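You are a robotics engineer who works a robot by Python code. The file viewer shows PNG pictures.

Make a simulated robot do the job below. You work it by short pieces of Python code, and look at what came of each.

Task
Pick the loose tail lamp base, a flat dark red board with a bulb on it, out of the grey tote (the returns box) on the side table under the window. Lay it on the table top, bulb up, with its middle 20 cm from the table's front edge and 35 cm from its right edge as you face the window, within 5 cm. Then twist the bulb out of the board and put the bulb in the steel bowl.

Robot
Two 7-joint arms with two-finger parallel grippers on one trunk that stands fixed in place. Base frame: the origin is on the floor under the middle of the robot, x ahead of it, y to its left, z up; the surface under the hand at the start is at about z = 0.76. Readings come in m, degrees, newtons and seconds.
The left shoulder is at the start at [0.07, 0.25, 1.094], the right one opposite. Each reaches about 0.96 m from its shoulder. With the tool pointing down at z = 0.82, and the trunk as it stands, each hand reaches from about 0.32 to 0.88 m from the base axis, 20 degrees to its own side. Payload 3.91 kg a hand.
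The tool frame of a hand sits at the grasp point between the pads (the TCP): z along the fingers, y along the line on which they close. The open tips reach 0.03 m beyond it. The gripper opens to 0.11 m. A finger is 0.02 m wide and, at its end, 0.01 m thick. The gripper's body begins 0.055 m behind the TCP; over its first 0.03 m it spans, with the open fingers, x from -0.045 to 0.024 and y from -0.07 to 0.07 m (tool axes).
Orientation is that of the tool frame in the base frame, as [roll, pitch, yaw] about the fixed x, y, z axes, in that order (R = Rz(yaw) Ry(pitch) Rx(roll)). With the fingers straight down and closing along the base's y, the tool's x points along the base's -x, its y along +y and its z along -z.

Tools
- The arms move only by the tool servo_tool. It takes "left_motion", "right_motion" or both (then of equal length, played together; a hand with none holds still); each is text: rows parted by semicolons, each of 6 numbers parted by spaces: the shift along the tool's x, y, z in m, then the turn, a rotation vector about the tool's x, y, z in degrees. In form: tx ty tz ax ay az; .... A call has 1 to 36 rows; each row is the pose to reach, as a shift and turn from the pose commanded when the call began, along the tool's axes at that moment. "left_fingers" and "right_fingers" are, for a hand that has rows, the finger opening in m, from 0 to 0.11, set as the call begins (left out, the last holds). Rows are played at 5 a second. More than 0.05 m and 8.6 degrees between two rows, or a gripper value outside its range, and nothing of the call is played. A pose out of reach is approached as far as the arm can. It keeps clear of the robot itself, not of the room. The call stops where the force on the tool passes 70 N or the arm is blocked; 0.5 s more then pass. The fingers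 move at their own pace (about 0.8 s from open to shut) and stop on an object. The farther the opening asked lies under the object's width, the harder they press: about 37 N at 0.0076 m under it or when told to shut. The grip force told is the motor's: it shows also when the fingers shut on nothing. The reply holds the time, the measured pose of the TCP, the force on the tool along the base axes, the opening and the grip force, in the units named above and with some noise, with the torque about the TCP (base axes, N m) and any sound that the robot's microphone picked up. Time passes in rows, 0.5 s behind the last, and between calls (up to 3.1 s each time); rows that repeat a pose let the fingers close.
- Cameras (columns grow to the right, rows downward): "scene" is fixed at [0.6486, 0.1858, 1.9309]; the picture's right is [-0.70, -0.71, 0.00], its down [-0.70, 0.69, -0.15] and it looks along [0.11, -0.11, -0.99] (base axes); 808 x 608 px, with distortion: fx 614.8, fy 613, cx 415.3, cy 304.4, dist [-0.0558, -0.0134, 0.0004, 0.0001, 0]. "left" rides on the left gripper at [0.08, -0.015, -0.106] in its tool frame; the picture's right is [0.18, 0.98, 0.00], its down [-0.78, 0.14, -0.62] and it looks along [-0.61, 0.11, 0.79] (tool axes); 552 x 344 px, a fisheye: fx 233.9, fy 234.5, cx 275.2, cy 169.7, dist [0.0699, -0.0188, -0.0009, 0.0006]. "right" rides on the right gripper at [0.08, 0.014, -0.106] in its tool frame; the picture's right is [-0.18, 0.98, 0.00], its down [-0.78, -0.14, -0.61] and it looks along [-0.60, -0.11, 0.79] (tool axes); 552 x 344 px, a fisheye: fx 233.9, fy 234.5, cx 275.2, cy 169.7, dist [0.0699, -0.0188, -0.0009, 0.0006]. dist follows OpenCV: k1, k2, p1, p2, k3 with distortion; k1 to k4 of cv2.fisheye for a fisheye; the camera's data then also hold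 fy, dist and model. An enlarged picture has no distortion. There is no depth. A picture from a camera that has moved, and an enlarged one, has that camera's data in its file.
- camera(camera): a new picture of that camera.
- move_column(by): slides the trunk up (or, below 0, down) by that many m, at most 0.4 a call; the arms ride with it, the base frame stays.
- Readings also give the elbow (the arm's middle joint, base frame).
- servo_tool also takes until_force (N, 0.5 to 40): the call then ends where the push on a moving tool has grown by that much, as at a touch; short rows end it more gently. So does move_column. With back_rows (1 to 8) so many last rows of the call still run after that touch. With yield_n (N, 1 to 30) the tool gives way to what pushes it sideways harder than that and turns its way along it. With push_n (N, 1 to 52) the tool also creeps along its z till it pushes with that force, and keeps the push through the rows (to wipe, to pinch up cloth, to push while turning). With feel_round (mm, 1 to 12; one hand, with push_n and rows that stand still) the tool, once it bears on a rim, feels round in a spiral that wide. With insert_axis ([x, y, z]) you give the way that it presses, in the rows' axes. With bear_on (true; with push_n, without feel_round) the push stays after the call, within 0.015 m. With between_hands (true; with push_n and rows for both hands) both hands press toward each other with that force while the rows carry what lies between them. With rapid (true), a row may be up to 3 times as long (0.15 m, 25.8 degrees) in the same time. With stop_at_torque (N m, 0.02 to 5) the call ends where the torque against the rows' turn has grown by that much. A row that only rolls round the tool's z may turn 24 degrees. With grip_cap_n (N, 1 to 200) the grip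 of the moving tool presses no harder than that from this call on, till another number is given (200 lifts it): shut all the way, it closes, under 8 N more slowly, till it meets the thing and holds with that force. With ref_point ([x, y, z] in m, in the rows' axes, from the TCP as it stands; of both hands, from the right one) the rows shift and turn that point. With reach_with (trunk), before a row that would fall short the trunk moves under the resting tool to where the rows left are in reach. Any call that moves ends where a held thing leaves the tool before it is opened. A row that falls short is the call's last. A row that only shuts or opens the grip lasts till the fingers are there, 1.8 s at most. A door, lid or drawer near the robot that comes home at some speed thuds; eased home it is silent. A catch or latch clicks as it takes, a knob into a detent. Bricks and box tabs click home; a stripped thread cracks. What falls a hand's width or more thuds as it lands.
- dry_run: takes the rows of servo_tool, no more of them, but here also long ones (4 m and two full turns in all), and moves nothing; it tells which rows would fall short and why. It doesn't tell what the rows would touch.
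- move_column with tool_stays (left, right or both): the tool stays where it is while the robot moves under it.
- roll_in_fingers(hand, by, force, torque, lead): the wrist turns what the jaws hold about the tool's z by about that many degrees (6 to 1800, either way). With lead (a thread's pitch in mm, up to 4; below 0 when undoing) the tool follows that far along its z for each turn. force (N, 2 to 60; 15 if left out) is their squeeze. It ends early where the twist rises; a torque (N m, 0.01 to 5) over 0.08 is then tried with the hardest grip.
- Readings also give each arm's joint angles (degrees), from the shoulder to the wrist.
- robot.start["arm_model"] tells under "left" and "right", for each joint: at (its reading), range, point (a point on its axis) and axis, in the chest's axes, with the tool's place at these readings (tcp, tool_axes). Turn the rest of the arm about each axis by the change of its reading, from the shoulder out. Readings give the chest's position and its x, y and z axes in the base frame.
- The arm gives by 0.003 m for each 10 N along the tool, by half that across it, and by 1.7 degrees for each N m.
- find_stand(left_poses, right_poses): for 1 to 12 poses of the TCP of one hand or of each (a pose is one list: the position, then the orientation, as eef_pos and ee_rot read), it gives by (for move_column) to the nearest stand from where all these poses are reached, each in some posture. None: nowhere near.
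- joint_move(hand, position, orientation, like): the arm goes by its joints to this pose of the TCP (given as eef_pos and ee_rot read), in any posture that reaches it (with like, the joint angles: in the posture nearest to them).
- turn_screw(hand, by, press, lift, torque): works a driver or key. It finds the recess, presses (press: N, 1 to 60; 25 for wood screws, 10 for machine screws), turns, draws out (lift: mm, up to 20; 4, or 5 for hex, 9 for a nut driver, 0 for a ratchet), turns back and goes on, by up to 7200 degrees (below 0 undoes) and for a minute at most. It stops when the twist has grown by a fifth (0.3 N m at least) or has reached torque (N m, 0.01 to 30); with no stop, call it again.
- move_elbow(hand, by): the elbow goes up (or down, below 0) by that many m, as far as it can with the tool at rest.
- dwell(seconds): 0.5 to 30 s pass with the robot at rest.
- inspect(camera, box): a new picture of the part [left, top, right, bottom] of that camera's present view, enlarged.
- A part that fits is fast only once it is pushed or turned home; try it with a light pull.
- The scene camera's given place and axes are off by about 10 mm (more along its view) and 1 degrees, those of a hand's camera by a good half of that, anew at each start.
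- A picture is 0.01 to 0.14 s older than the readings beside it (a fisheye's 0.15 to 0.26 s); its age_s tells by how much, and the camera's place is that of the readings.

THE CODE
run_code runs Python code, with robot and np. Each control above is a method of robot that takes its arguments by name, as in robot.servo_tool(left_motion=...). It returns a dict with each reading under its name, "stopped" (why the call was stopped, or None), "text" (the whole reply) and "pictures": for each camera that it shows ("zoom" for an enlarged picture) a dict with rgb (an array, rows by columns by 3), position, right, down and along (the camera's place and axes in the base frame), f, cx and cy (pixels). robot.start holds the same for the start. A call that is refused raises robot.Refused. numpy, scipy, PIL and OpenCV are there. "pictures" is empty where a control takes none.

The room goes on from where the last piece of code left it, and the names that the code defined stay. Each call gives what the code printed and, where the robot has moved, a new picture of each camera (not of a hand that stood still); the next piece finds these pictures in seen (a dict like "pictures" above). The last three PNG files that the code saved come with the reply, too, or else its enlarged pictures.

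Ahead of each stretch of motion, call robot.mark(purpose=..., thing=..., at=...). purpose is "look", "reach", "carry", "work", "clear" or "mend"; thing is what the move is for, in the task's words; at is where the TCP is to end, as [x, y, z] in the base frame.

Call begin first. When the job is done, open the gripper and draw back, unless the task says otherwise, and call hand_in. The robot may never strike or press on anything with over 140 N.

Request:
begin()

```text
The code runs in /workdir/runs/start0.
time: 0.0
left_eef_pos: [0.4756, 0.4538, 1.0993]
left_ee_rot: [-179.8, -0.2, -180.0]
left_force: [-0.6, -0.9, 0.1]
left_moment: [0.02, -0.01, 0.03]
left_grip_width: 0.1099
left_gripper_force: 0.0
left_joint angles: [104.3, 74.6, -75.8, 107.0, 102.6, -115.3, 35.7]
left_elbow: [0.189, 0.6312, 1.1291]
right_eef_pos: [0.6771, -0.0631, 1.1143]
right_ee_rot: [-179.9, 0.0, -180.0]
right_force: [0.1, 0.1, 0.1]
right_moment: [0.01, 0.04, -0.02]
right_grip_width: 0.1102
right_gripper_force: 0.1
right_joint angles: [97.0, 13.2, -66.8, 66.6, 86.3, -115.3, 54.0]
right_elbow: [0.4614, -0.3227, 1.1506]
trunk travel left (down, up): [-0.529, 0.411]
chest position: [0.0052, 0.0016, 1.092]
chest axes: [[1.0, -0.0002, -0.0039], [0.0002, 1.0, -0.0015], [0.0039, 0.0015, 1.0]]
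at 0 s; pictures: scene, right, left
```

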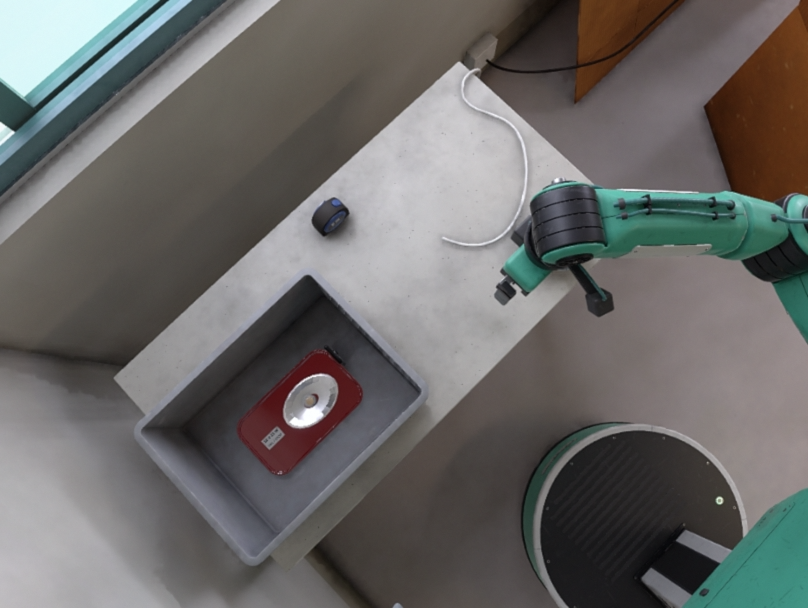

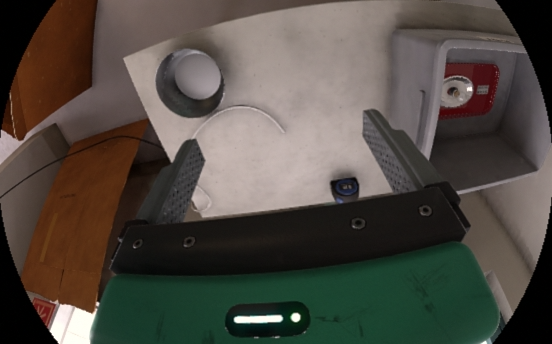

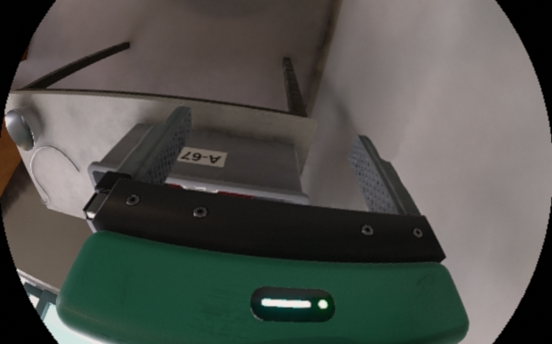

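```python
import json
print(robot.start.keys())
print(robot.start['arm_model'])
for k,v in robot.start['pictures'].items():
    print(k,{a:(b if a!='rgb' else b.shape) for a,b in v.items()})
z1=robot.inspect(camera='scene',box=[220,330,380,490])
z2=robot.inspect(camera='right',box=[420,45,520,135])
z3=robot.inspect(camera='right',box=[110,20,290,150])
print(z1['text'])
```

```text
dict_keys(['stopped', 'text', 'time', 'left_eef_pos', 'left_ee_rot', 'left_force', 'left_moment', 'left_grip_width', 'left_gripper_force', 'left_joint angles', 'left_elbow', 'right_eef_pos', 'right_ee_rot', 'right_force', 'right_moment', 'right_grip_width', 'right_gripper_force', 'right_joint angles', 'right_elbow', 'trunk travel left (down, up)', 'chest position', 'chest axes', 'pictures', 'arm_model'])
{'left': {'at': [104.27, 74.63, -75.75, 107.04, 102.64, -115.3, 35.71], 'range': [[-66.0, 170.0], [-23.0, 147.0], [-147.0, 147.0], [2.0, 144.0], [-164.0, 164.0], [-115.0, 115.0], [-172.0, 172.0]], 'point': [[0.0657, 0.1727, 0.0009], [0.0657, 0.2483, 0.001], [0.0965, 0.364, 0.0091], [0.1852, 0.6288, 0.0375], [0.2816, 0.5832, 0.0927], [0.4656, 0.4501, 0.2011], [0.4659, 0.4502, 0.1461]], 'axis': [[0.0, -1.0, -0.0015], [-0.2503, -0.0015, 0.9682], [-0.2566, -0.9641, -0.0678], [0.4723, -0.0639, -0.8791], [-0.7311, 0.5288, -0.4312], [-0.5838, -0.8118, -0.0057], [-0.0068, -0.0022, 1.0]], 'slides': [False, False, False, False, False, False, False], 'tcp': [0.4669, 0.4505, 0.0112], 'tool_axes': [[-1.0, 0.0003, -0.0068], [0.0002, 1.0, 0.0022], [0.0068, 0.0022, -1.0]]}, 'right': {'at': [97.03, 13.16, -66.81, 66.59, 86.28, -115.32, 53.96], 'range': [[-66.0, 170.0], [-23.0, 147.0], [-147.0, 147.0], [2.0, 144.0], [-164.0, 164.0], [-115.0, 115.0], [-172.0, 172.0]], 'point': [[0.0657, -0.1761, 0.0003], [0.0657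, -0.2517, 0.0002], [0.1816, -0.279, 0.0149], [0.4553, -0.3249, 0.0576], [0.5343, -0.2497, 0.1078], [0.6673, -0.066, 0.2166], [0.6677, -0.0659, 0.1616]], 'axis': [[0.0, -1.0, -0.0015], [0.1262, 0.0015, -0.992], [0.966, -0.2278, 0.1226], [-0.205, -0.3849, 0.8999], [0.5287, 0.7303, 0.4327], [0.8087, -0.5882, 0.0048], [0.0071, 0.0017, -1.0]], 'slides': [False, False, False, False, False, False, False], 'tcp': [0.6687, -0.0657, 0.0266], 'tool_axes': [[-1.0, -0.0002, -0.0071], [-0.0002, 1.0, 0.0017], [0.0071, 0.0017, -1.0]]}}
scene {'position': array([0.6486, 0.1858, 1.9309]), 'right': array([-0.7028, -0.7114,  0.    ]), 'down': array([-0.7032,  0.6946, -0.1519]), 'along': array([ 0.1081, -0.1068, -0.9884]), 'f': 614.8, 'cx': 415.3, 'cy': 304.4, 'fy': 613.0, 'dist': array([-0.0558, -0.0134,  0.0004,  0.0001,  0.    ]), 'model': 'radial', 'age_s': 0.067, 'rgb': (608, 808, 3)}
right {'position': array([ 0.5985, -0.0481,  1.2202]), 'right': array([ 0.1787,  0.9839, -0.0029]), 'down': array([ 0.7771, -0.1393,  0.6137]), 'along': array([ 0.6034, -0.1118, -0.7896]), 'f': 233.9, 'cx': 275.2, 'cy': 169.7, 'fy': 234.5, 'dist': array([ 0.0699, -0.0188, -0.0009,  0.0006]), 'model': 'fisheye', 'age_s': 0.167, 'rgb': (344, 552, 3)}
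left {'position': array([0.3963, 0.4389, 1.2039]), 'right': array([-0.1794,  0.9838, -0.0014]), 'down': array([0.7769, 0.1424, 0.6133]), 'along': array([ 0.6035,  0.1089, -0.7898]), 'f': 233.9, 'cx': 275.2, 'cy': 169.7, 'fy': 234.5, 'dist': array([ 0.0699, -0.0188, -0.0009,  0.0006]), 'model': 'fisheye', 'age_s': 0.203, 'rgb': (344, 552, 3)}
3.75 times; it has an f, cx and cy of its own
at 0 s; pictures: 002_zoom.png, 003_zoom.png, 004_zoom.png
```

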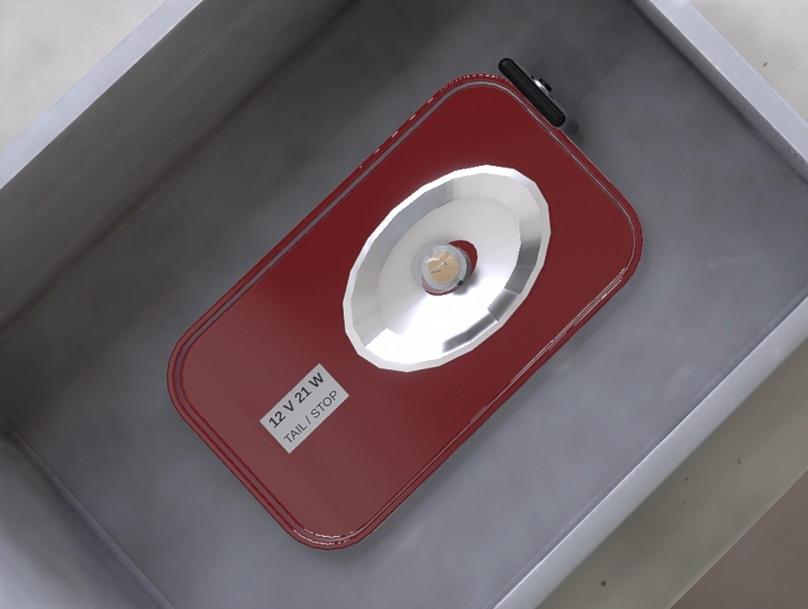

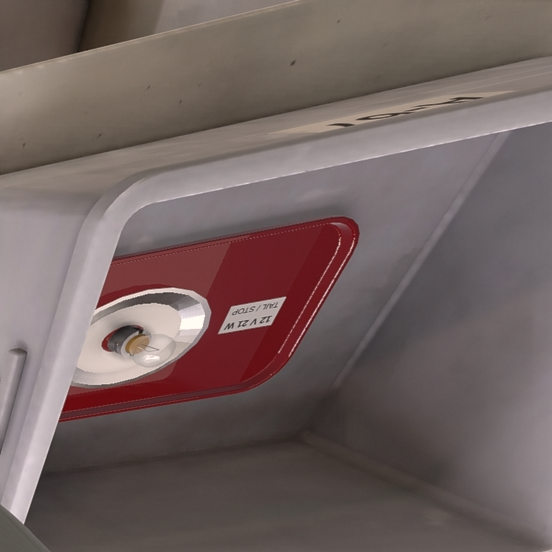

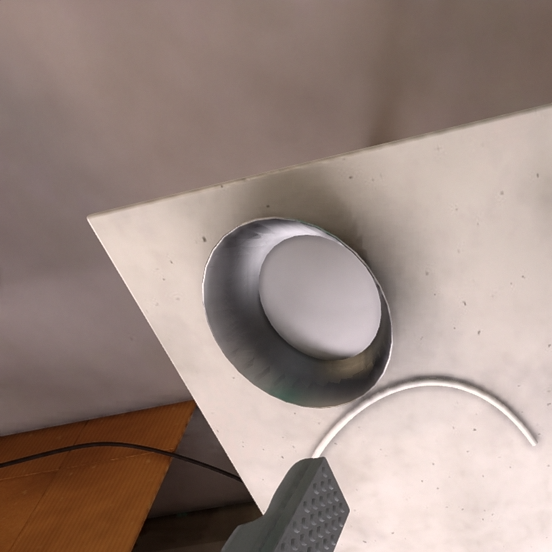

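```python
import cv2
from scipy.spatial.transform import Rotation as Rot
from PIL import Image
np.set_printoptions(precision=4,suppress=True)
def ray(p,u,v):
    fx=p['f'];fy=p.get('fy',fx)
    K=np.array([[fx,0,p['cx']],[0,fy,p['cy']],[0,0,1.]])
    pt=np.array([[[u,v]]],float)
    m=p.get('model')
    if m=='fisheye': x,y=cv2.fisheye.undistortPoints(pt,K,np.array(p['dist'],float))[0,0]
    elif m is not None and p.get('dist') is not None: x,y=cv2.undistortPoints(pt,K,np.array(p['dist'],float))[0,0]
    else: x,y=(u-p['cx'])/fx,(v-p['cy'])/fy
    d=x*np.array(p['right'])+y*np.array(p['down'])+np.array(p['along'])
    return np.array(p['position'],float),d/np.linalg.norm(d)
def onz(p,u,v,z):
    o,d=ray(p,u,v); return o+d*(z-o[2])/d[2]
def proj(p,X):
    X=np.array(X,float)-p['position']
    c=np.array([X@p['right'],X@p['down'],X@p['along']])
    fx=p['f'];fy=p.get('fy',fx)
    K=np.array([[fx,0,p['cx']],[0,fy,p['cy']],[0,0,1.]])
    m=p.get('model')
    if m=='fisheye': return cv2.fisheye.projectPoints(c.reshape(1,1,3),np.zeros(3),np.zeros(3),K,np.array(p['dist'],float))[0][0,0]
    if m is not None and p.get('dist') is not None: return cv2.projectPoints(c.reshape(1,1,3),np.zeros(3),np.zeros(3),K,np.array(p['dist'],float))[0][0,0]
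    return np.array([fx*c[0]/c[2]+p['cx'],fy*c[1]/c[2]+p['cy']])
def tri(*obs):
    A=np.zeros((3,3));b=np.zeros(3);rs=[ray(*o) for o in obs]
    for o,d in rs:
        M=np.eye(3)-np.outer(d,d);A+=M;b+=M@o
    X=np.linalg.solve(A,b)
    return X,[float(np.linalg.norm(np.cross(X-o,d))) for o,d in rs]
S0=robot.start['pictures']['scene'];R0=robot.start['pictures']['right'];L0=robot.start['pictures']['left']
Z1=z1['pictures']['zoom'];Z2=z2['pictures']['zoom'];Z3=z3['pictures']['zoom']
print({a:b for a,b in Z1.items() if a!='rgb'})
for n,uv in dict(backright=(459,62),backleft=(114,378),frontleft=(283,571),front1=(430,432),front2=(575,286),right1=(590,183)).items():
    print(n,onz(S0,*uv,0.76))
print('FR corner',onz(Z3,87,217,0.76),onz(Z3,550,105,0.76),onz(Z3,260,510,0.76))
print('label',tri((Z1,320,363),(Z2,219,334)),tri((Z1,349,397),(Z2,229,307)),tri((Z1,290,453),(Z2,286,296)),tri((Z1,260,420),(Z2,273,325)))
print('bulb',tri((Z1,440,267),(Z2,155,350)))
a=robot.inspect(camera='scene',box=[305,330,365,380])
b=robot.inspect(camera='scene',box=[275,365,345,435])
c=robot.inspect(camera='right',box=[435,70,480,115])
```

```text
{'position': array([0.6486, 0.1858, 1.9309]), 'right': array([-0.7028, -0.7114,  0.    ]), 'down': array([-0.7032,  0.6946, -0.1519]), 'along': array([ 0.1081, -0.1068, -0.9884]), 'f': 2303.2, 'cx': 840.0, 'cy': -96.1, 'age_s': 0.067}
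backright [ 1.0759 -0.3636  0.76  ]
backleft [1.0815 0.5719 0.76  ]
frontleft [0.5947 0.5794 0.76  ]
front1 [0.585 0.21  0.76 ]
front2 [ 0.5844 -0.187   0.76  ]
right1 [ 0.7064 -0.3629  0.76  ]
FR corner [ 0.6016 -0.3743  0.76  ] [ 0.5984 -0.0245  0.76  ] [ 0.876  -0.3719  0.76  ]
label (array([0.796 , 0.4025, 0.7751]), [0.004050474410798588, 0.004050474410798816]) (array([0.7751, 0.4041, 0.7711]), [0.004792465268963247, 0.004792465268963389]) (array([0.7745, 0.4431, 0.7727]), [0.003704462170736804, 0.003704462170736877]) (array([0.7961, 0.4421, 0.7758]), [0.0036830470221397116, 0.003683047022139601])
bulb (array([0.7846, 0.3239, 0.8098]), [0.004203080302540653, 0.004203080302540792])
at 0 s; pictures: 005_zoom.png, 006_zoom.png, 007_zoom.png
```

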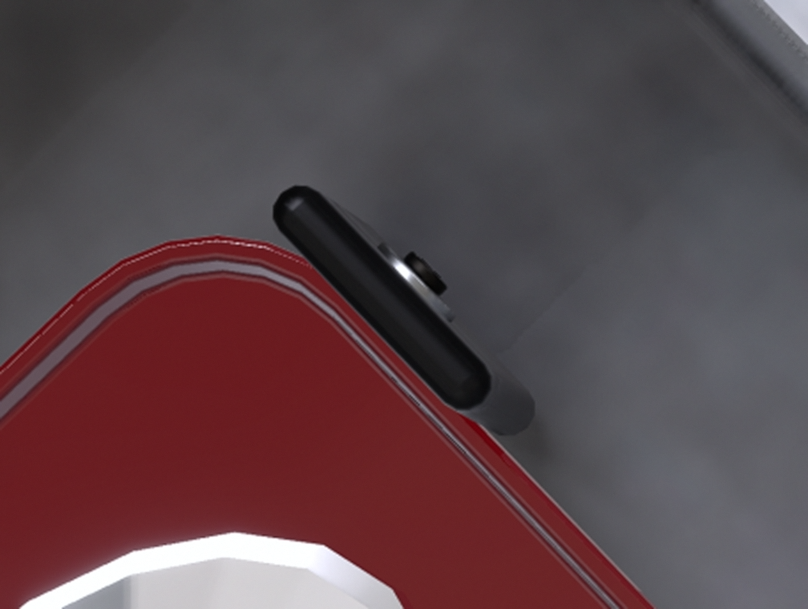

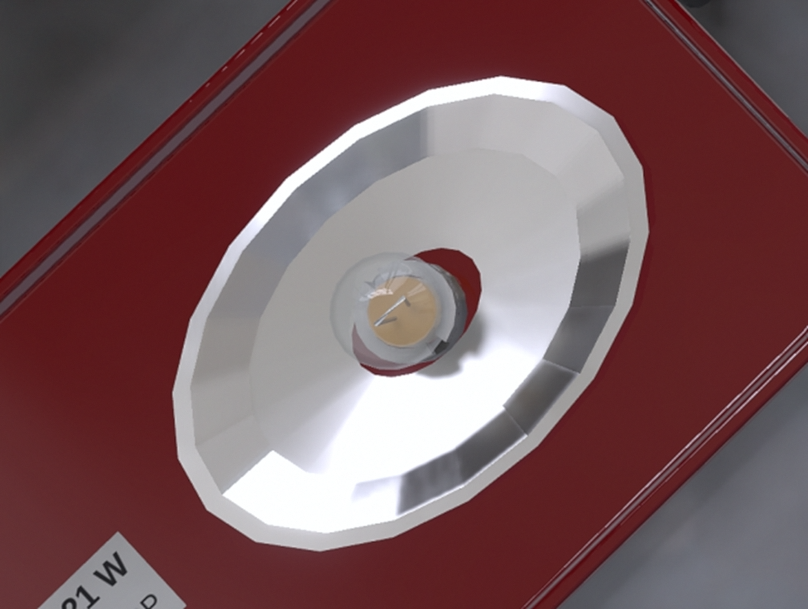

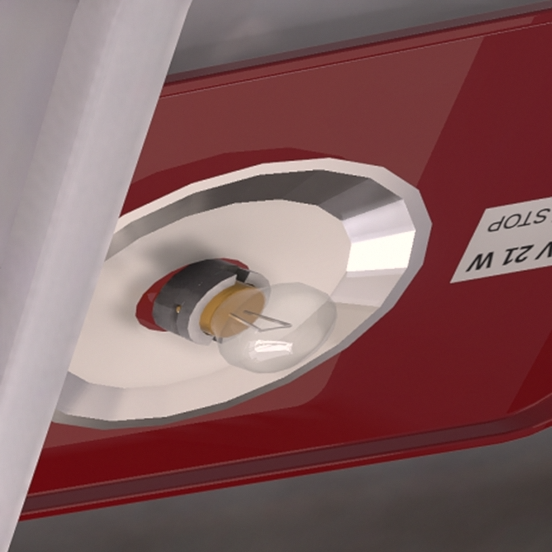

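```python
for z in (0.775,0.785):
    print(z)
    for n,uv in dict(far1=(184,335),far2=(440,88),near1=(362,541),near2=(630,274),left1=(175,405),left2=(297,540),right1=(635,213),right2=(570,137),refl1=(349,352),refl2=(535,178),refl3=(400,200),refl4=(510,322),bl1=(505,63),bl2=(561,121),bl3=(574,127),blk=(544,84)).items():
        print(' ',n,onz(Z1,*uv,z))
# tote rim corners
t=robot.inspect(camera='scene',box=[120,255,440,575]);T1=t['pictures']['zoom']
t=robot.inspect(camera='right',box=[380,20,552,200]);T2=t['pictures']['zoom']
t=robot.inspect(camera='left',box=[80,90,320,230]);T3=t['pictures']['zoom']
```

```text
0.775
  far1 [0.8494 0.4425 0.775 ]
  far2 [0.8496 0.2693 0.775 ]
  near1 [0.7153 0.4472 0.775 ]
  near2 [0.7161 0.2653 0.775 ]
  left1 [0.8274 0.4684 0.775 ]
  left2 [0.7379 0.4694 0.775 ]
  right1 [0.736  0.2428 0.775 ]
  right2 [0.786  0.2398 0.775 ]
  refl1 [0.7861 0.3902 0.775 ]
  refl2 [0.7835 0.2663 0.775 ]
  refl3 [0.8229 0.3216 0.775 ]
  refl4 [0.7409 0.3237 0.775 ]
  bl1 [0.8358 0.2375 0.775 ]
  bl2 [0.7949 0.2375 0.775 ]
  bl3 [0.7882 0.2349 0.775 ]
  blk [0.8143 0.2308 0.775 ]
0.785
  far1 [0.8477 0.4403 0.785 ]
  far2 [0.8478 0.2686 0.785 ]
  near1 [0.7147 0.4449 0.785 ]
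  near2 [0.7156 0.2646 0.785 ]
  left1 [0.8259 0.4659 0.785 ]
  left2 [0.7371 0.4669 0.785 ]
  right1 [0.7352 0.2423 0.785 ]
  right2 [0.7848 0.2393 0.785 ]
  refl1 [0.7849 0.3884 0.785 ]
  refl2 [0.7824 0.2656 0.785 ]
  refl3 [0.8214 0.3204 0.785 ]
  refl4 [0.7401 0.3225 0.785 ]
  bl1 [0.8342 0.237  0.785 ]
  bl2 [0.7937 0.2371 0.785 ]
  bl3 [0.787  0.2345 0.785 ]
  blk [0.8129 0.2304 0.785 ]
at 0 s; pictures: 008_zoom.png, 009_zoom.png, 010_zoom.png
```

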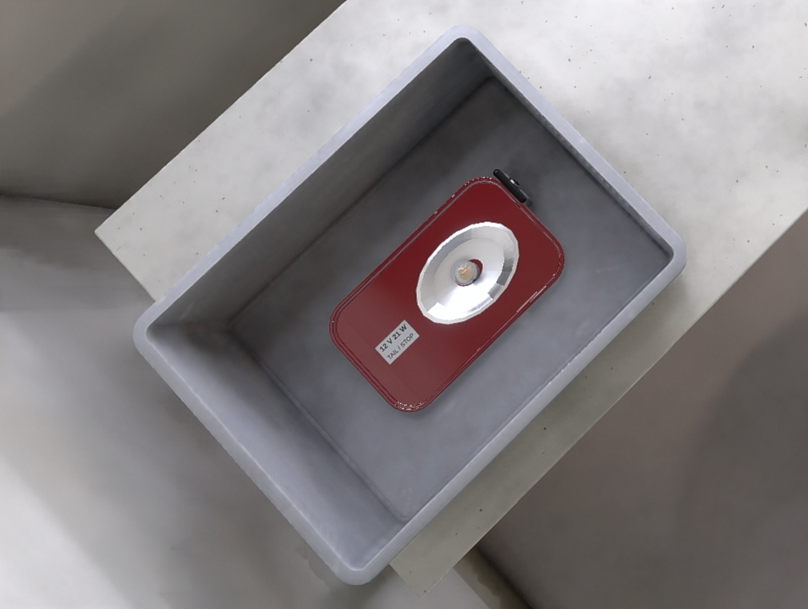

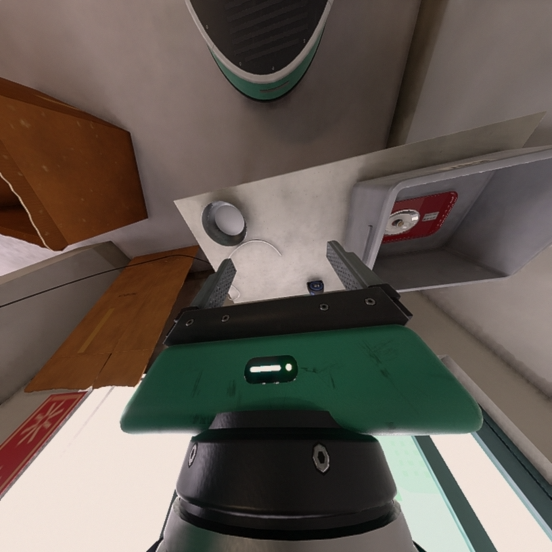

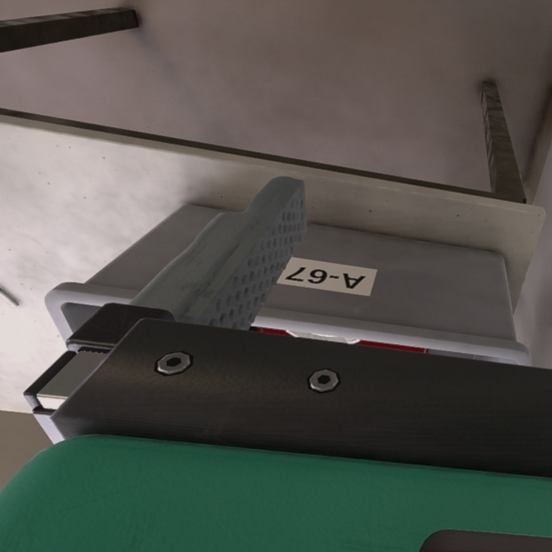

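```python
for uv in [(443,239),(470,245),(495,241),(515,220),(526,180),(522,140),(500,117),(465,95)]:
    print('cable',onz(S0,*uv,0.763))
print('cable end R',onz(Z3,536,443,0.763))
print('tape',onz(S0,331,216,0.79))
print('tote corner near right',tri((T1,683,258),(Z2,112,190)), tri((T1,683,258),(T3,52,292)))
print('tote near left',tri((T1,357,583),(T3,527,348)))
for n,uv in dict(a=(463,27),b=(687,258),c=(357,585),d=(134,333),ai=(462,38),bi=(673,256),ci=(356,570),di=(146,332)).items():
    print(n,onz(T1,*uv,0.92))
for n,uv in dict(a=(492,76),c=(404,520),d=(229,325)).items():
    print('floor',n,onz(T1,*uv,0.765))
B=b['pictures']['zoom'];C=c['pictures']['zoom']
print('refl left tip',tri((B,215,508),(C,428,235)))
print('socket top',tri((B,410,315),(C,229,306)))
print('brass top',tri((B,402,310),(C,238,312)))
print('filament',tri((B,392,311),(C,268,320)))
print('glass',tri((B,387,307),(C,279,328)))
for uv in [(203,290),(265,217),(392,320),(320,407)]:
    print('bowl rim',onz(Z3,*uv,0.81))
for uv in [(260,280),(305,235),(381,315),(335,359)]:
    print('bowl floor',onz(Z3,*uv,0.765))
```

```text
cable [ 0.8306 -0.0701  0.763 ]
cable [ 0.785  -0.0991  0.763 ]
cable [ 0.7563 -0.1398  0.763 ]
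cable [ 0.7584 -0.1985  0.763 ]
cable [ 0.8003 -0.2741  0.763 ]
cable [ 0.8645 -0.3301  0.763 ]
cable [ 0.9303 -0.3342  0.763 ]
cable [ 1.014 -0.318  0.763]
cable end R [ 0.8473 -0.0727  0.763 ]
tape [1.0103 0.0566 0.79  ]
tote corner near right (array([0.6457, 0.1656, 0.9275]), [0.004176536029934661, 0.0041765360299347255]) (array([0.6418, 0.167 , 0.9459]), [2.08340444703523e-05, 2.0834044470344556e-05])
tote near left (array([0.6425, 0.5415, 0.9381]), [0.004881232422231531, 0.004881232422231486])
a [0.929  0.1623 0.92  ]
b [0.6391 0.164  0.92  ]
c [0.6412 0.5543 0.92  ]
d [0.9318 0.5522 0.92  ]
ai [0.9222 0.1699 0.92  ]
bi [0.649  0.1715 0.92  ]
ci [0.6507 0.5468 0.92  ]
di [0.9251 0.5442 0.92  ]
floor a [0.9129 0.1728 0.765 ]
floor c [0.6524 0.5373 0.765 ]
floor d [0.914  0.5353 0.765 ]
refl left tip (array([0.7819, 0.3858, 0.7763]), [0.0007044730608855597, 0.0007044730608855915])
socket top (array([0.7844, 0.3248, 0.7892]), [0.004639251116454785, 0.0046392511164545965])
brass top (array([0.7856, 0.325 , 0.7928]), [0.004251561235306005, 0.004251561235306219])
filament (array([0.7854, 0.3255, 0.8032]), [0.003881578626113528, 0.003881578626113435])
glass (array([0.7861, 0.325 , 0.8084]), [0.0038707767434873327, 0.003870776743487278])
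bowl rim [ 0.6571 -0.2868  0.81  ]
bowl rim [ 0.6224 -0.2219  0.81  ]
bowl rim [ 0.7014 -0.1596  0.81  ]
bowl rim [ 0.7574 -0.2397  0.81  ]
bowl floor [ 0.6648 -0.2647  0.765 ]
bowl floor [ 0.6415 -0.2167  0.765 ]
bowl floor [ 0.7073 -0.1794  0.765 ]
bowl floor [ 0.7352 -0.2304  0.765 ]
at 0 s; pictures: none, as the robot has not moved
```

```python
def Rm(rpy): return Rot.from_euler('xyz',rpy,degrees=True).as_matrix()
st=robot.start
Rr=Rm(st['right_ee_rot']);pr=np.array(st['right_eef_pos'])
def toolray(p,u,v,R,P):
    o,d=ray(p,u,v);return R.T@(o-P),R.T@d
for n,uv in dict(railL=(120,237),railR=(452,192),railL2=(110,270),railR2=(466,238),greenL=(100,290),greenR=(478,250),greenL2=(91,338),greenR2=(500,320),tipL=(192,139),tipR=(370,109)).items():
    o,d=toolray(R0,*uv,Rr,pr)
    print(n,[ (o+d*(x-o[0])/d[0]) for x in (0.01,0.024,0.03)])
t=robot.inspect(camera='scene',box=[480,165,650,335]);G=t['pictures']['zoom']
for X in ([0,0.07,-0.055],[0,0.07,-0.085],[0,0.055,0.03],[0.08,0.014,-0.106],[0,0,-0.19]):
    print(X,proj(G,pr+Rr@np.array(X)))
```

```text
railL [array([ 0.01  , -0.0723, -0.0508]), array([ 0.024 , -0.0545, -0.0621]), array([ 0.03  , -0.0469, -0.0669])]
railR [array([ 0.01  ,  0.0761, -0.0479]), array([ 0.024 ,  0.0636, -0.0598]), array([ 0.03  ,  0.0582, -0.0648])]
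railL2 [array([ 0.01  , -0.0687, -0.0689]), array([ 0.024 , -0.0516, -0.0764]), array([ 0.03  , -0.0443, -0.0797])]
railR2 [array([ 0.01  ,  0.0695, -0.07  ]), array([ 0.024 ,  0.0583, -0.0773]), array([ 0.03  ,  0.0535, -0.0805])]
greenL [array([ 0.01  , -0.0696, -0.0787]), array([ 0.024 , -0.0524, -0.0843]), array([ 0.03  , -0.045 , -0.0867])]
greenR [array([ 0.01  ,  0.0715, -0.0758]), array([ 0.024,  0.06 , -0.082]), array([ 0.03  ,  0.055 , -0.0846])]
greenL2 [array([ 0.01  , -0.0648, -0.0989]), array([ 0.024 , -0.0485, -0.1003]), array([ 0.03  , -0.0416, -0.101 ])]
greenR2 [array([ 0.01  ,  0.0674, -0.1006]), array([ 0.024 ,  0.0567, -0.1017]), array([ 0.03  ,  0.0521, -0.1022])]
tipL [array([ 0.01  , -0.0576,  0.0328]), array([ 0.024 , -0.0428,  0.0045]), array([ 0.03  , -0.0365, -0.0076])]
tipR [array([0.01  , 0.0669, 0.0353]), array([0.024 , 0.0562, 0.0065]), array([ 0.03  ,  0.0517, -0.0059])]
[0, 0.07, -0.055] [170.3044 419.9481]
[0, 0.07, -0.085] [182.1441 403.5958]
[0, 0.055, 0.03] [167.6282 433.9199]
[0.08, 0.014, -0.106] [481.2436 443.116 ]
[0, 0, -0.19] [394.7507 173.5535]
at 0 s; pictures: 011_zoom.png
```

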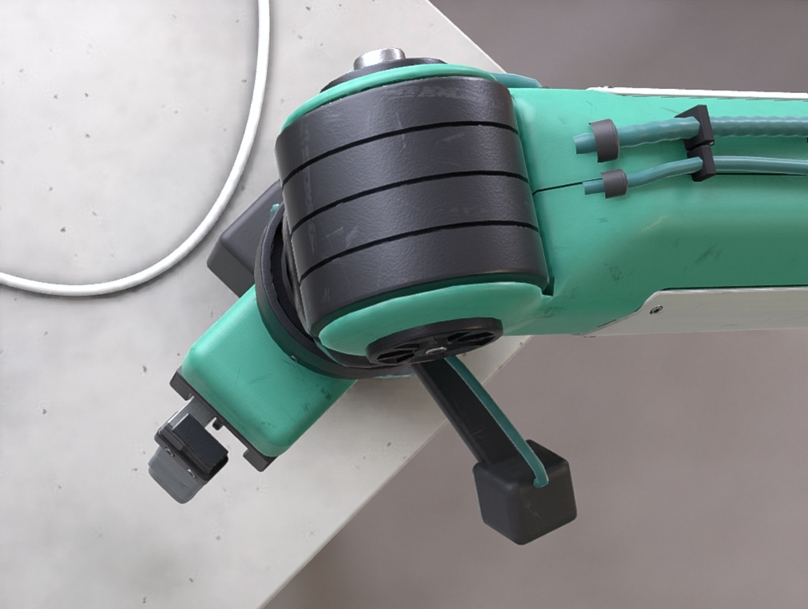

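```python
from scipy.spatial.transform import Slerp
from scipy.interpolate import PchipInterpolator
cmd={h:(np.array(st[h+'_eef_pos'],float),Rm(st[h+'_ee_rot'])) for h in ('left','right')}
DOWN=Rm([180,0,180])
def Rz(a): return Rot.from_euler('z',a,degrees=True).as_matrix()
def Rax(v,a): v=np.array(v,float);return Rot.from_rotvec(v/np.linalg.norm(v)*np.radians(a)).as_matrix()
def path(h,wps,step=0.035,astep=6.0,n=None,ease=True):
    P0,R0_=cmd[h]
    Ps=[P0]+[np.array(w[0],float) for w in wps];Rs=[R0_]+[w[1] for w in wps]
    rv=[Rot.from_matrix(R0_.T@R).as_rotvec() for R in Rs]
    s=[0]
    for i in range(1,len(Ps)):
        a=np.degrees(Rot.from_matrix(Rs[i-1].T@Rs[i]).magnitude())
        s.append(s[-1]+max(np.linalg.norm(Ps[i]-Ps[i-1])/step,a/astep,1e-3))
    s=np.array(s)
    if n is None: n=min(36,max(2,int(np.ceil(s[-1]*(1.3 if ease else 1)))+1))
    t=np.arange(1,n+1)/n
    if ease: t=0.4*t+0.6*(3*t**2-2*t**3)
    fP=PchipInterpolator(s,np.array(Ps));fR=PchipInterpolator(s,np.array(rv))
    return [(fP(x*s[-1]),R0_@Rot.from_rotvec(fR(x*s[-1])).as_matrix()) for x in t]
def rows(h,poses):
    P0,R0_=cmd[h]
    return '; '.join(' '.join('%.5f'%x for x in np.r_[R0_.T@(P-P0),np.degrees(Rot.from_matrix(R0_.T@R).as_rotvec())]) for P,R in poses)
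last=st
def show(r,hs=('left','right')):
    print('t',r['time'],'stopped',r['stopped'])
    for h in hs:
        print(h,'pos',r[h+'_eef_pos'],'rot',r[h+'_ee_rot'],'F',r[h+'_force'],'M',r[h+'_moment'],'w',r[h+'_grip_width'],'gf',r[h+'_gripper_force'],'q',r[h+'_joint angles'],'elb',r[h+'_elbow'])
def go(left=None,right=None,**kw):
    global last
    a={}
    if left: a['left_motion']=rows('left',left)
    if right: a['right_motion']=rows('right',right)
    r=robot.servo_tool(**a,**kw);last=r
    for h,p in (('left',left),('right',right)):
        if p:
            if r['stopped'] or 'push_n' in kw or 'yield_n' in kw: cmd[h]=(np.array(r[h+'_eef_pos'],float),Rm(r[h+'_ee_rot']))
            else: cmd[h]=p[-1]
    print(r['text'])
    return r
def dry(left=None,right=None):
    a={}
    if left: a['left_motion']=rows('left',left)
    if right: a['right_motion']=rows('right',right)
    print(robot.dry_run(**a)['text'])
pl=path('left',[([0.79,0.30,1.02],DOWN)])
dry(left=pl)
dry(left=path('left',[([0.79,0.30,1.02],DOWN),([0.81,0.237,0.81],Rax([1,0,0],-10)@DOWN)]))
for a in (90,-90):
    dry(left=path('left',[([0.79,0.30,1.02],DOWN),([0.785,0.325,0.805],Rz(a)@DOWN)]))
```

```text
every row is in reach
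every row is in reach
every row is in reach
every row is in reach
at 0 s; pictures: scene
```

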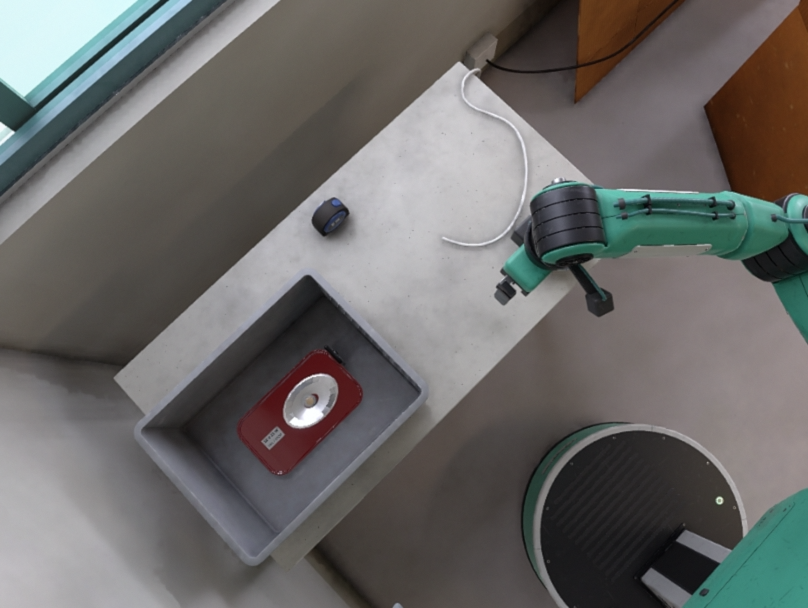

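```python
robot.mark(purpose='reach',thing='tail lamp base',at=[0.80,0.31,1.0])
r=go(left=path('left',[([0.80,0.31,1.0],DOWN)]))
L1=robot.camera(camera='left')['pictures']['left']
def zoomat(cam,pic,X,half):
    u,v=proj(pic,X);W,H=(808,608) if cam=='scene' else (552,344)
    box=[int(max(0,u-half)),int(max(0,v-half)),int(min(W,u+half)),int(min(H,v+half))]
    return robot.inspect(camera=cam,box=box)['pictures']['zoom']
A1=zoomat('left',L1,[0.785,0.345,0.78],95)
A2=zoomat('left',L1,[0.81,0.237,0.795],30)
A3=zoomat('left',L1,[0.785,0.325,0.79],48)
```

```text
time: 4.3
left_eef_pos: [0.7973, 0.3091, 1.0021]
left_ee_rot: [179.9, 0.0, 179.9]
left_force: [0.6, -0.1, 0.3]
left_moment: [0.01, -0.05, 0.01]
left_grip_width: 0.1099
left_gripper_force: 0.2
left_joint angles: [95.7, 25.0, -83.0, 43.0, 86.4, -99.9, 18.0]
left_elbow: [0.4422, 0.3999, 1.1349]
right_eef_pos: [0.6773, -0.0632, 1.1145]
right_ee_rot: [-179.9, -0.1, -180.0]
right_force: [-0.5, 0.1, 0.7]
right_moment: [0.03, 0.0, 0.0]
right_grip_width: 0.1102
right_gripper_force: 0.0
right_joint angles: [97.1, 13.1, -66.8, 66.7, 86.3, -115.5, 54.2]
right_elbow: [0.4614, -0.3227, 1.1506]
left joints allow a turn about the tool's z of: [190.0, -150.0]
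trunk travel left (down, up): [-0.529, 0.411]
chest position: [0.0052, 0.0012, 1.0935]
chest axes: [[1.0, 0.0, -0.0051], [0.0, 1.0, -0.0007], [0.0051, 0.0007, 1.0]]
at 4 s; pictures: scene, left, 019_zoom.png, 020_zoom.png, 021_zoom.png
```

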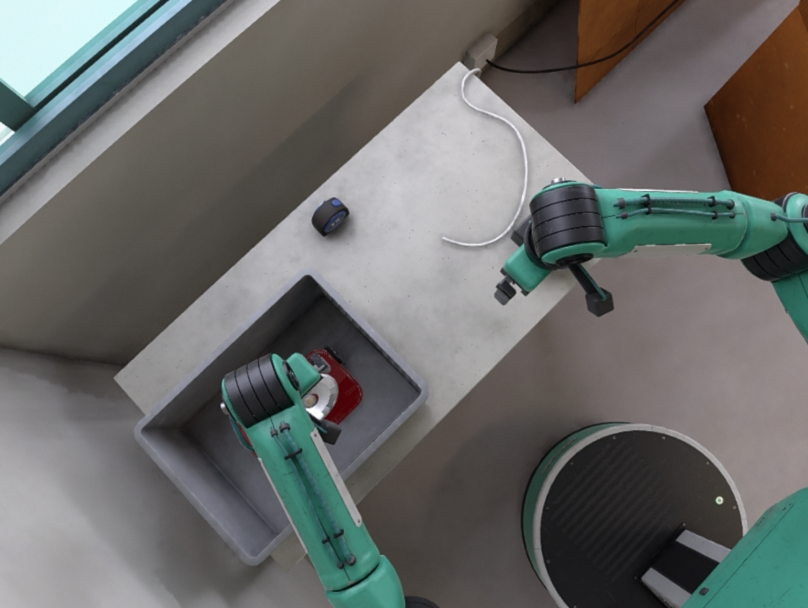

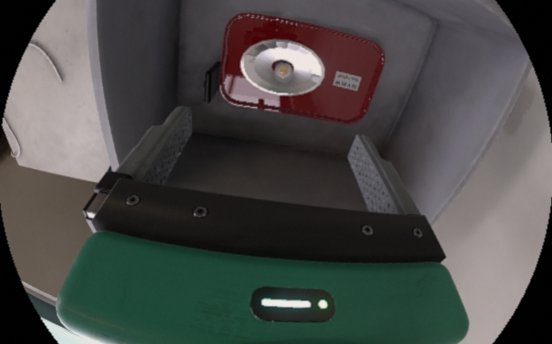

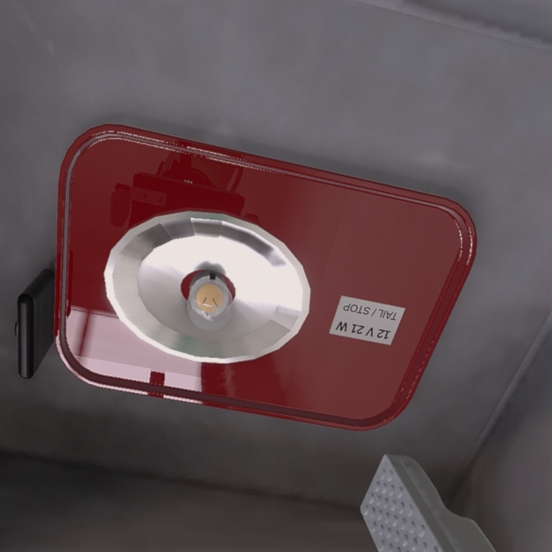

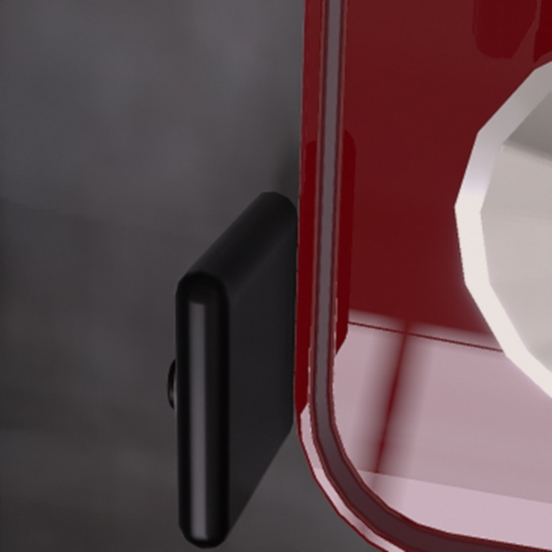

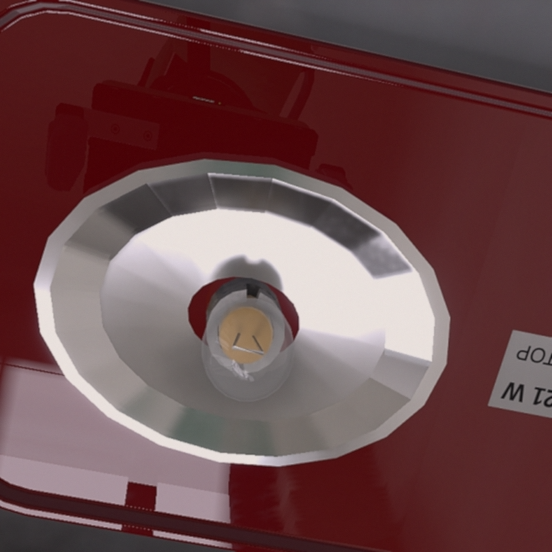

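```python
from scipy.optimize import least_squares
AZ=a_pic=None
Sa=robot.inspect(camera='scene',box=[305,330,365,380])['pictures']['zoom']
obs={
 'l1':[('s',Z1,320,363),('r',Z2,219,334),('l',A1,330.5,336)],
 'l2':[('s',Z1,349,397),('r',Z2,229,307),('l',A1,341,296)],
 'l3':[('s',Z1,290,453),('r',Z2,286,296),('l',A1,405,307)],
 'l4':[('s',Z1,260,420),('r',Z2,273,325),('l',A1,390.5,345)],
 'brass':[('s',B,402,310),('r',C,238,312),('l',A3,245,335)],
 'sock':[('s',B,406,314),('r',C,229,306),('l',A3,247,326)],
 'glass':[('s',B,387,307),('r',C,279,328),('l',A3,243,359)],
 'tabnear':[('s',Sa,463,384),('l',A2,203,296)],
 'tabfar':[('s',Sa,298,210),('l',A2,203,526)],
 'cable':[('s',S0,443,239),('r',Z3,536,443),('l',L1,62.5,80.5)],
 'reflL':[('s',B,207,497),('r',C,429,254),('l',A3,447,346)],
}
def perturb(p,x):
    q=dict(p);R=Rot.from_rotvec(x[3:]).as_matrix()
    q['position']=p['position']+x[:3]
    for k in ('right','down','along'): q[k]=R@p[k]
    return q
names=[n for n in obs if n!='reflL']
X0=np.array([tri(*[o[1:] for o in obs[n]])[0] for n in names])
def res(x):
    c={'s':x[:6],'r':x[6:12],'l':x[12:18]};X=x[18:].reshape(-1,3);e=[]
    for n,P in zip(names,X):
        for k,p,u,v in obs[n]:
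            o,d=ray(perturb(p,c[k]),u,v);e+=list(np.cross(P-o,d)/(0.002 if n=='cable' else 0.0006))
    for k,(sp,sa) in dict(s=(0.01,1),r=(0.005,.6),l=(0.005,.6)).items():
        e+=list(c[k][:3]/sp*1.5)+list(c[k][3:]/np.radians(sa)*1.5)
    e.append((X[names.index('cable')][2]-0.763)/0.004)
    return np.array(e)
sol=least_squares(res,np.r_[np.zeros(18),X0.ravel()])
print(sol.cost);cx_=sol.x[:18].reshape(3,6);print(cx_[:,:3],np.degrees(cx_[:,3:]))
for n,P in zip(names,sol.x[18:].reshape(-1,3)): print(n,P)
A2c=perturb(A2,cx_[2])
print('tab base',onz(A2c,276,214,0.768))
for z in (0.80,0.81,0.82,0.83): print(z,onz(A2c,203,296,z),onz(A2c,203,526,z),onz(A2c,177,400,z),onz(A2c,229,400,z),onz(A2c,203,272,z),onz(A2c,203,548,z))
```

```text
10.66264108046217
[[ 0.0004 -0.0011 -0.0022]
 [ 0.0008 -0.0015 -0.    ]
 [-0.0009  0.0018 -0.0001]] [[-0.2837 -0.5447  0.3628]
 [ 0.0069  0.0892 -0.3137]
 [ 0.0389  0.0953  0.0637]]
l1 [0.8025 0.3983 0.7755]
l2 [0.7809 0.3986 0.7725]
l3 [0.78   0.4372 0.7745]
l4 [0.8018 0.4367 0.7769]
brass [0.7916 0.3208 0.7926]
sock [0.7908 0.3212 0.7882]
glass [0.7925 0.3205 0.8088]
tabnear [0.8006 0.2302 0.8273]
tabfar [0.8366 0.2302 0.8283]
cable [ 0.8452 -0.0755  0.7639]
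tab base [0.8015 0.2293 0.768 ]
0.8 [0.8086 0.2237 0.8   ] [0.8487 0.2236 0.8   ] [0.8267 0.2192 0.8   ] [0.8251 0.2281 0.8   ] [0.8047 0.2237 0.8   ] [0.8529 0.2236 0.8   ]
0.81 [0.8056 0.2261 0.81  ] [0.8444 0.2259 0.81  ] [0.8232 0.2217 0.81  ] [0.8216 0.2303 0.81  ] [0.8019 0.2261 0.81  ] [0.8485 0.2259 0.81  ]
0.82 [0.8026 0.2284 0.82  ] [0.8401 0.2283 0.82  ] [0.8196 0.2242 0.82  ] [0.8181 0.2325 0.82  ] [0.799  0.2284 0.82  ] [0.8441 0.2282 0.82  ]
0.83 [0.7996 0.2307 0.83  ] [0.8359 0.2306 0.83  ] [0.816  0.2267 0.83  ] [0.8146 0.2347 0.83  ] [0.7962 0.2307 0.83  ] [0.8396 0.2306 0.83  ]
at 4 s; pictures: 023_zoom.png
```

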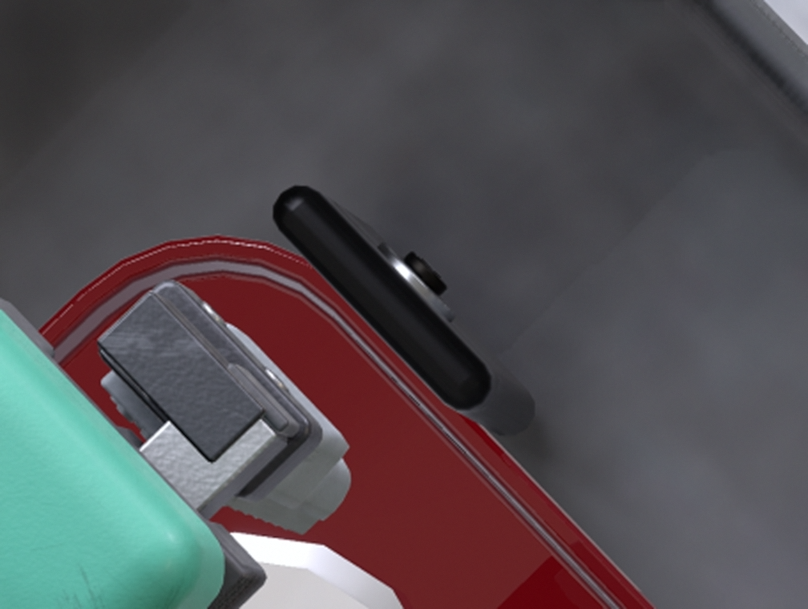

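```python
W1=robot.inspect(camera='scene',box=[300,270,440,410])['pictures']['zoom']
W2=robot.inspect(camera='left',box=[70,0,230,160])['pictures']['zoom']
im=Image.fromarray(np.clip((Sa['rgb'][170:450,260:560]/255.)**0.5*300,0,255).astype(np.uint8)).resize((900,840),Image.BICUBIC);im.save('tab.png')
Image.fromarray(W1['rgb']).save('w1.png');Image.fromarray(W2['rgb']).save('w2.png')
```

```text
at 4 s; pictures: tab.png, w1.png, w2.png
```

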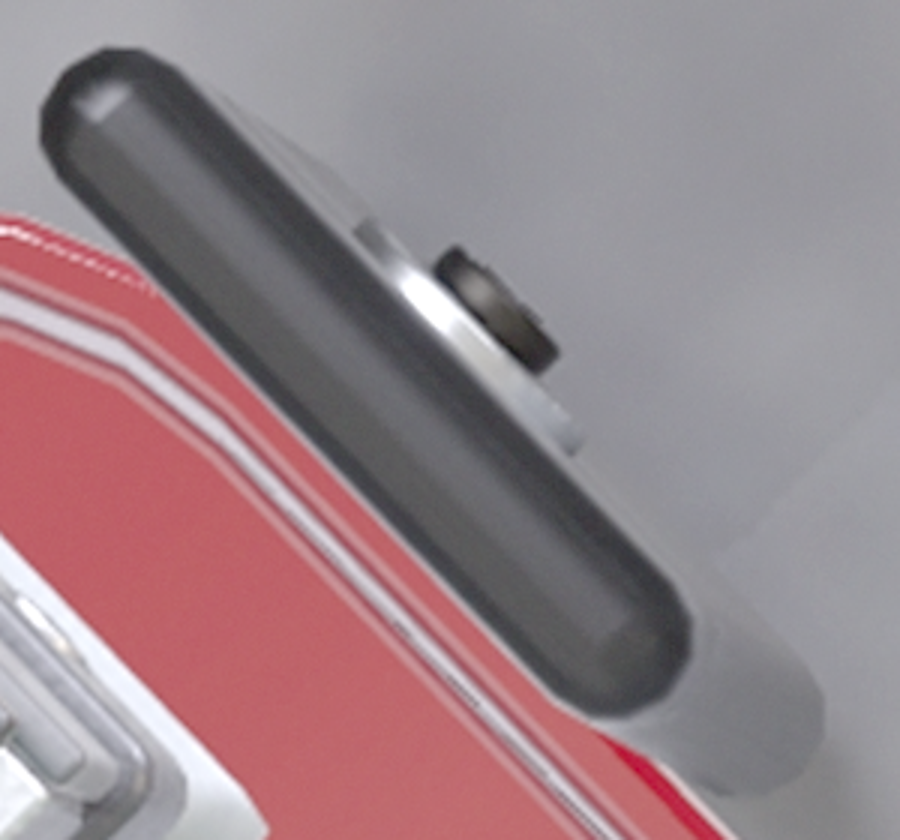

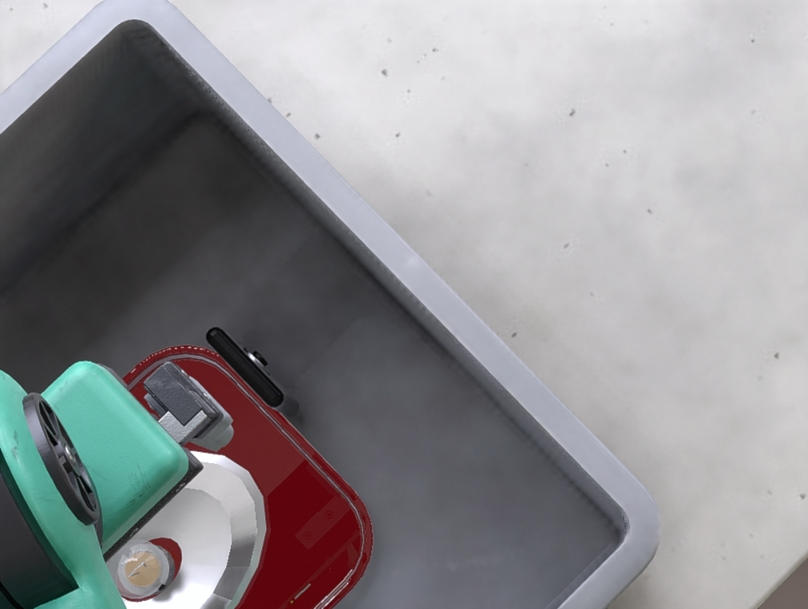

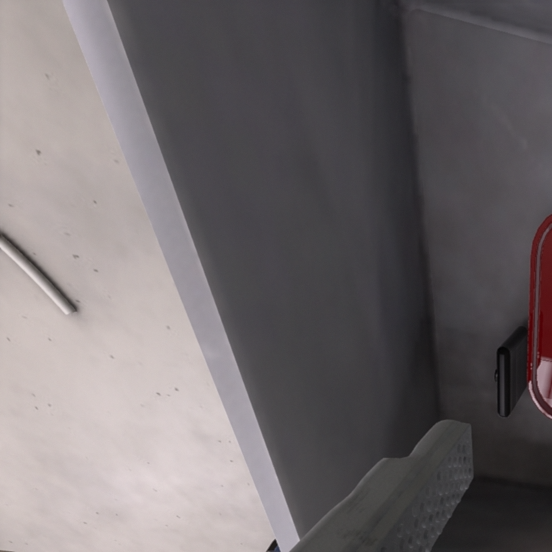

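```python
W1c=perturb(W1,cx_[0]);W2c=perturb(W2,cx_[2]);S0c=perturb(S0,cx_[0]);Z3c=perturb(Z3,cx_[1]);Z1c=perturb(Z1,cx_[0])
for z in (0.92,0.93,0.94): print(z,onz(W1c,350,235,z),onz(W2c,213,300,z),onz(W2c,122,20,z))
print('floor',onz(W1c,400,305,0.765),onz(W2c,432,300,0.765))
print('tab',onz(W1c,245,367,0.828),onz(W2c,503,380,0.828))
for n,uv in dict(backright=(459,62),right1=(590,183),frontleft=(283,571),front1=(430,432),front2=(575,286)).items():
    print(n,onz(S0c,*uv,0.76))
print('FR corner',onz(Z3c,87,217,0.76),onz(Z3c,550,105,0.76),onz(Z3c,260,510,0.76))
cab=np.array([onz(S0c,*uv,0.763) for uv in [(443,239),(456,243),(470,245),(483,244),(495,241),(505,232),(515,220),(526,180)]]);print(cab)
for n,uv in dict(far1=(184,335),far2=(440,88),near1=(362,541),near2=(630,274),left1=(175,405),left2=(297,540),right1=(635,213),right2=(570,137)).items():
    print(' ',n,onz(Z1c,*uv,0.775))
A1c=perturb(A1,cx_[2])
for n,uv in dict(far1=(100,391),far2=(340,429),near1=(130,125),near2=(440,191),left1=(476,255),left2=(414,398),right1=(59,170),right2=(54,320)).items():
    print(' ',n,onz(A1c,*uv,0.773))
```

```text
0.92 [0.8131 0.163  0.92  ] [0.7733 0.1462 0.92  ] [0.7035 0.1486 0.92  ]
0.93 [0.8114 0.1632 0.93  ] [0.7702 0.1541 0.93  ] [0.7042 0.1564 0.93  ]
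0.94 [0.8098 0.1634 0.94  ] [0.7672 0.1621 0.94  ] [0.7049 0.1643 0.94  ]
floor [0.8004 0.1652 0.765 ] [0.7933 0.168  0.765 ]
tab [0.8184 0.23   0.828 ] [0.8163 0.2298 0.828 ]
backright [ 1.0926 -0.3699  0.76  ]
right1 [ 0.7214 -0.3699  0.76  ]
frontleft [0.6039 0.5707 0.76  ]
front1 [0.5965 0.2027 0.76  ]
front2 [ 0.5983 -0.194   0.76  ]
FR corner [ 0.5999 -0.3757  0.76  ] [ 0.5986 -0.026   0.76  ] [ 0.8739 -0.3745  0.76  ]
[[ 0.8439 -0.076   0.763 ]
 [ 0.8204 -0.0885  0.763 ]
 [ 0.7984 -0.1052  0.763 ]
 [ 0.7821 -0.1249  0.763 ]
 [ 0.7699 -0.146   0.763 ]
 [ 0.769  -0.1732  0.763 ]
 [ 0.7724 -0.205   0.763 ]
 [ 0.8149 -0.2806  0.763 ]]
  far1 [0.8589 0.4367 0.775 ]
  far2 [0.8603 0.2638 0.775 ]
  near1 [0.7248 0.4402 0.775 ]
  near2 [0.7269 0.2589 0.775 ]
  left1 [0.8367 0.4623 0.775 ]
  left2 [0.7472 0.4625 0.775 ]
  right1 [0.7469 0.2365 0.775 ]
  right2 [0.7969 0.2339 0.775 ]
  far1 [0.864  0.2646 0.773 ]
  far2 [0.862  0.4273 0.773 ]
  near1 [0.7243 0.2683 0.773 ]
  near2 [0.7225 0.4312 0.773 ]
  left1 [0.747 0.465 0.773]
  left2 [0.8322 0.4673 0.773 ]
  right1 [0.7491 0.2345 0.773 ]
  right2 [0.8245 0.2341 0.773 ]
at 4 s; pictures: none, as the robot has not moved
```

```python
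Gc=perturb(G,cx_[0])
for n,uv,dz in [('rail a',(170,383),.07),('rail b',(261,471),.07),('green',(222,412),.11),('carr in',(205,432),.07),('carr out',(178,455),.065),('finger out',(164,485),.03),('box a',(208,262),.14),('box b',(277,183),.14),('cam',(525,495),.11)]:
    print(n,Rr.T@(onz(Gc,*uv,pr[2]+dz)-pr))
pl_=np.array(r['left_eef_pos']);Rl=Rm(r['left_ee_rot'])
for n,uv,dz in [('rail b',(202,463),.07),('green',(150,410),.10),('carr in',(168,412),.07),('carr out',(192,388),.065),('finger out',(207,388),.03)]:
    print(n,Rl.T@(onz(W1c,*uv,pl_[2]+dz)-pl_))
H=robot.inspect(camera='scene',box=[210,335,350,455])['pictures']['zoom']
```

```text
rail a [-0.0173  0.0598 -0.0701]
rail b [ 0.0267  0.0595 -0.0701]
green [ 0.004   0.0645 -0.1101]
carr in [ 0.0034  0.0636 -0.0701]
carr out [ 0.0024  0.075  -0.0651]
finger out [ 0.0054  0.0786 -0.0301]
box a [-0.0323  0.0403 -0.1401]
box b [-0.0351  0.0056 -0.14  ]
cam [ 0.0929  0.0133 -0.11  ]
rail b [ 0.0292 -0.0582 -0.0701]
green [ 0.0102 -0.06   -0.1001]
carr in [ 0.0097 -0.0615 -0.0701]
carr out [ 0.0086 -0.0719 -0.0651]
finger out [ 0.0064 -0.0735 -0.0301]
at 4 s; pictures: 026_zoom.png
```

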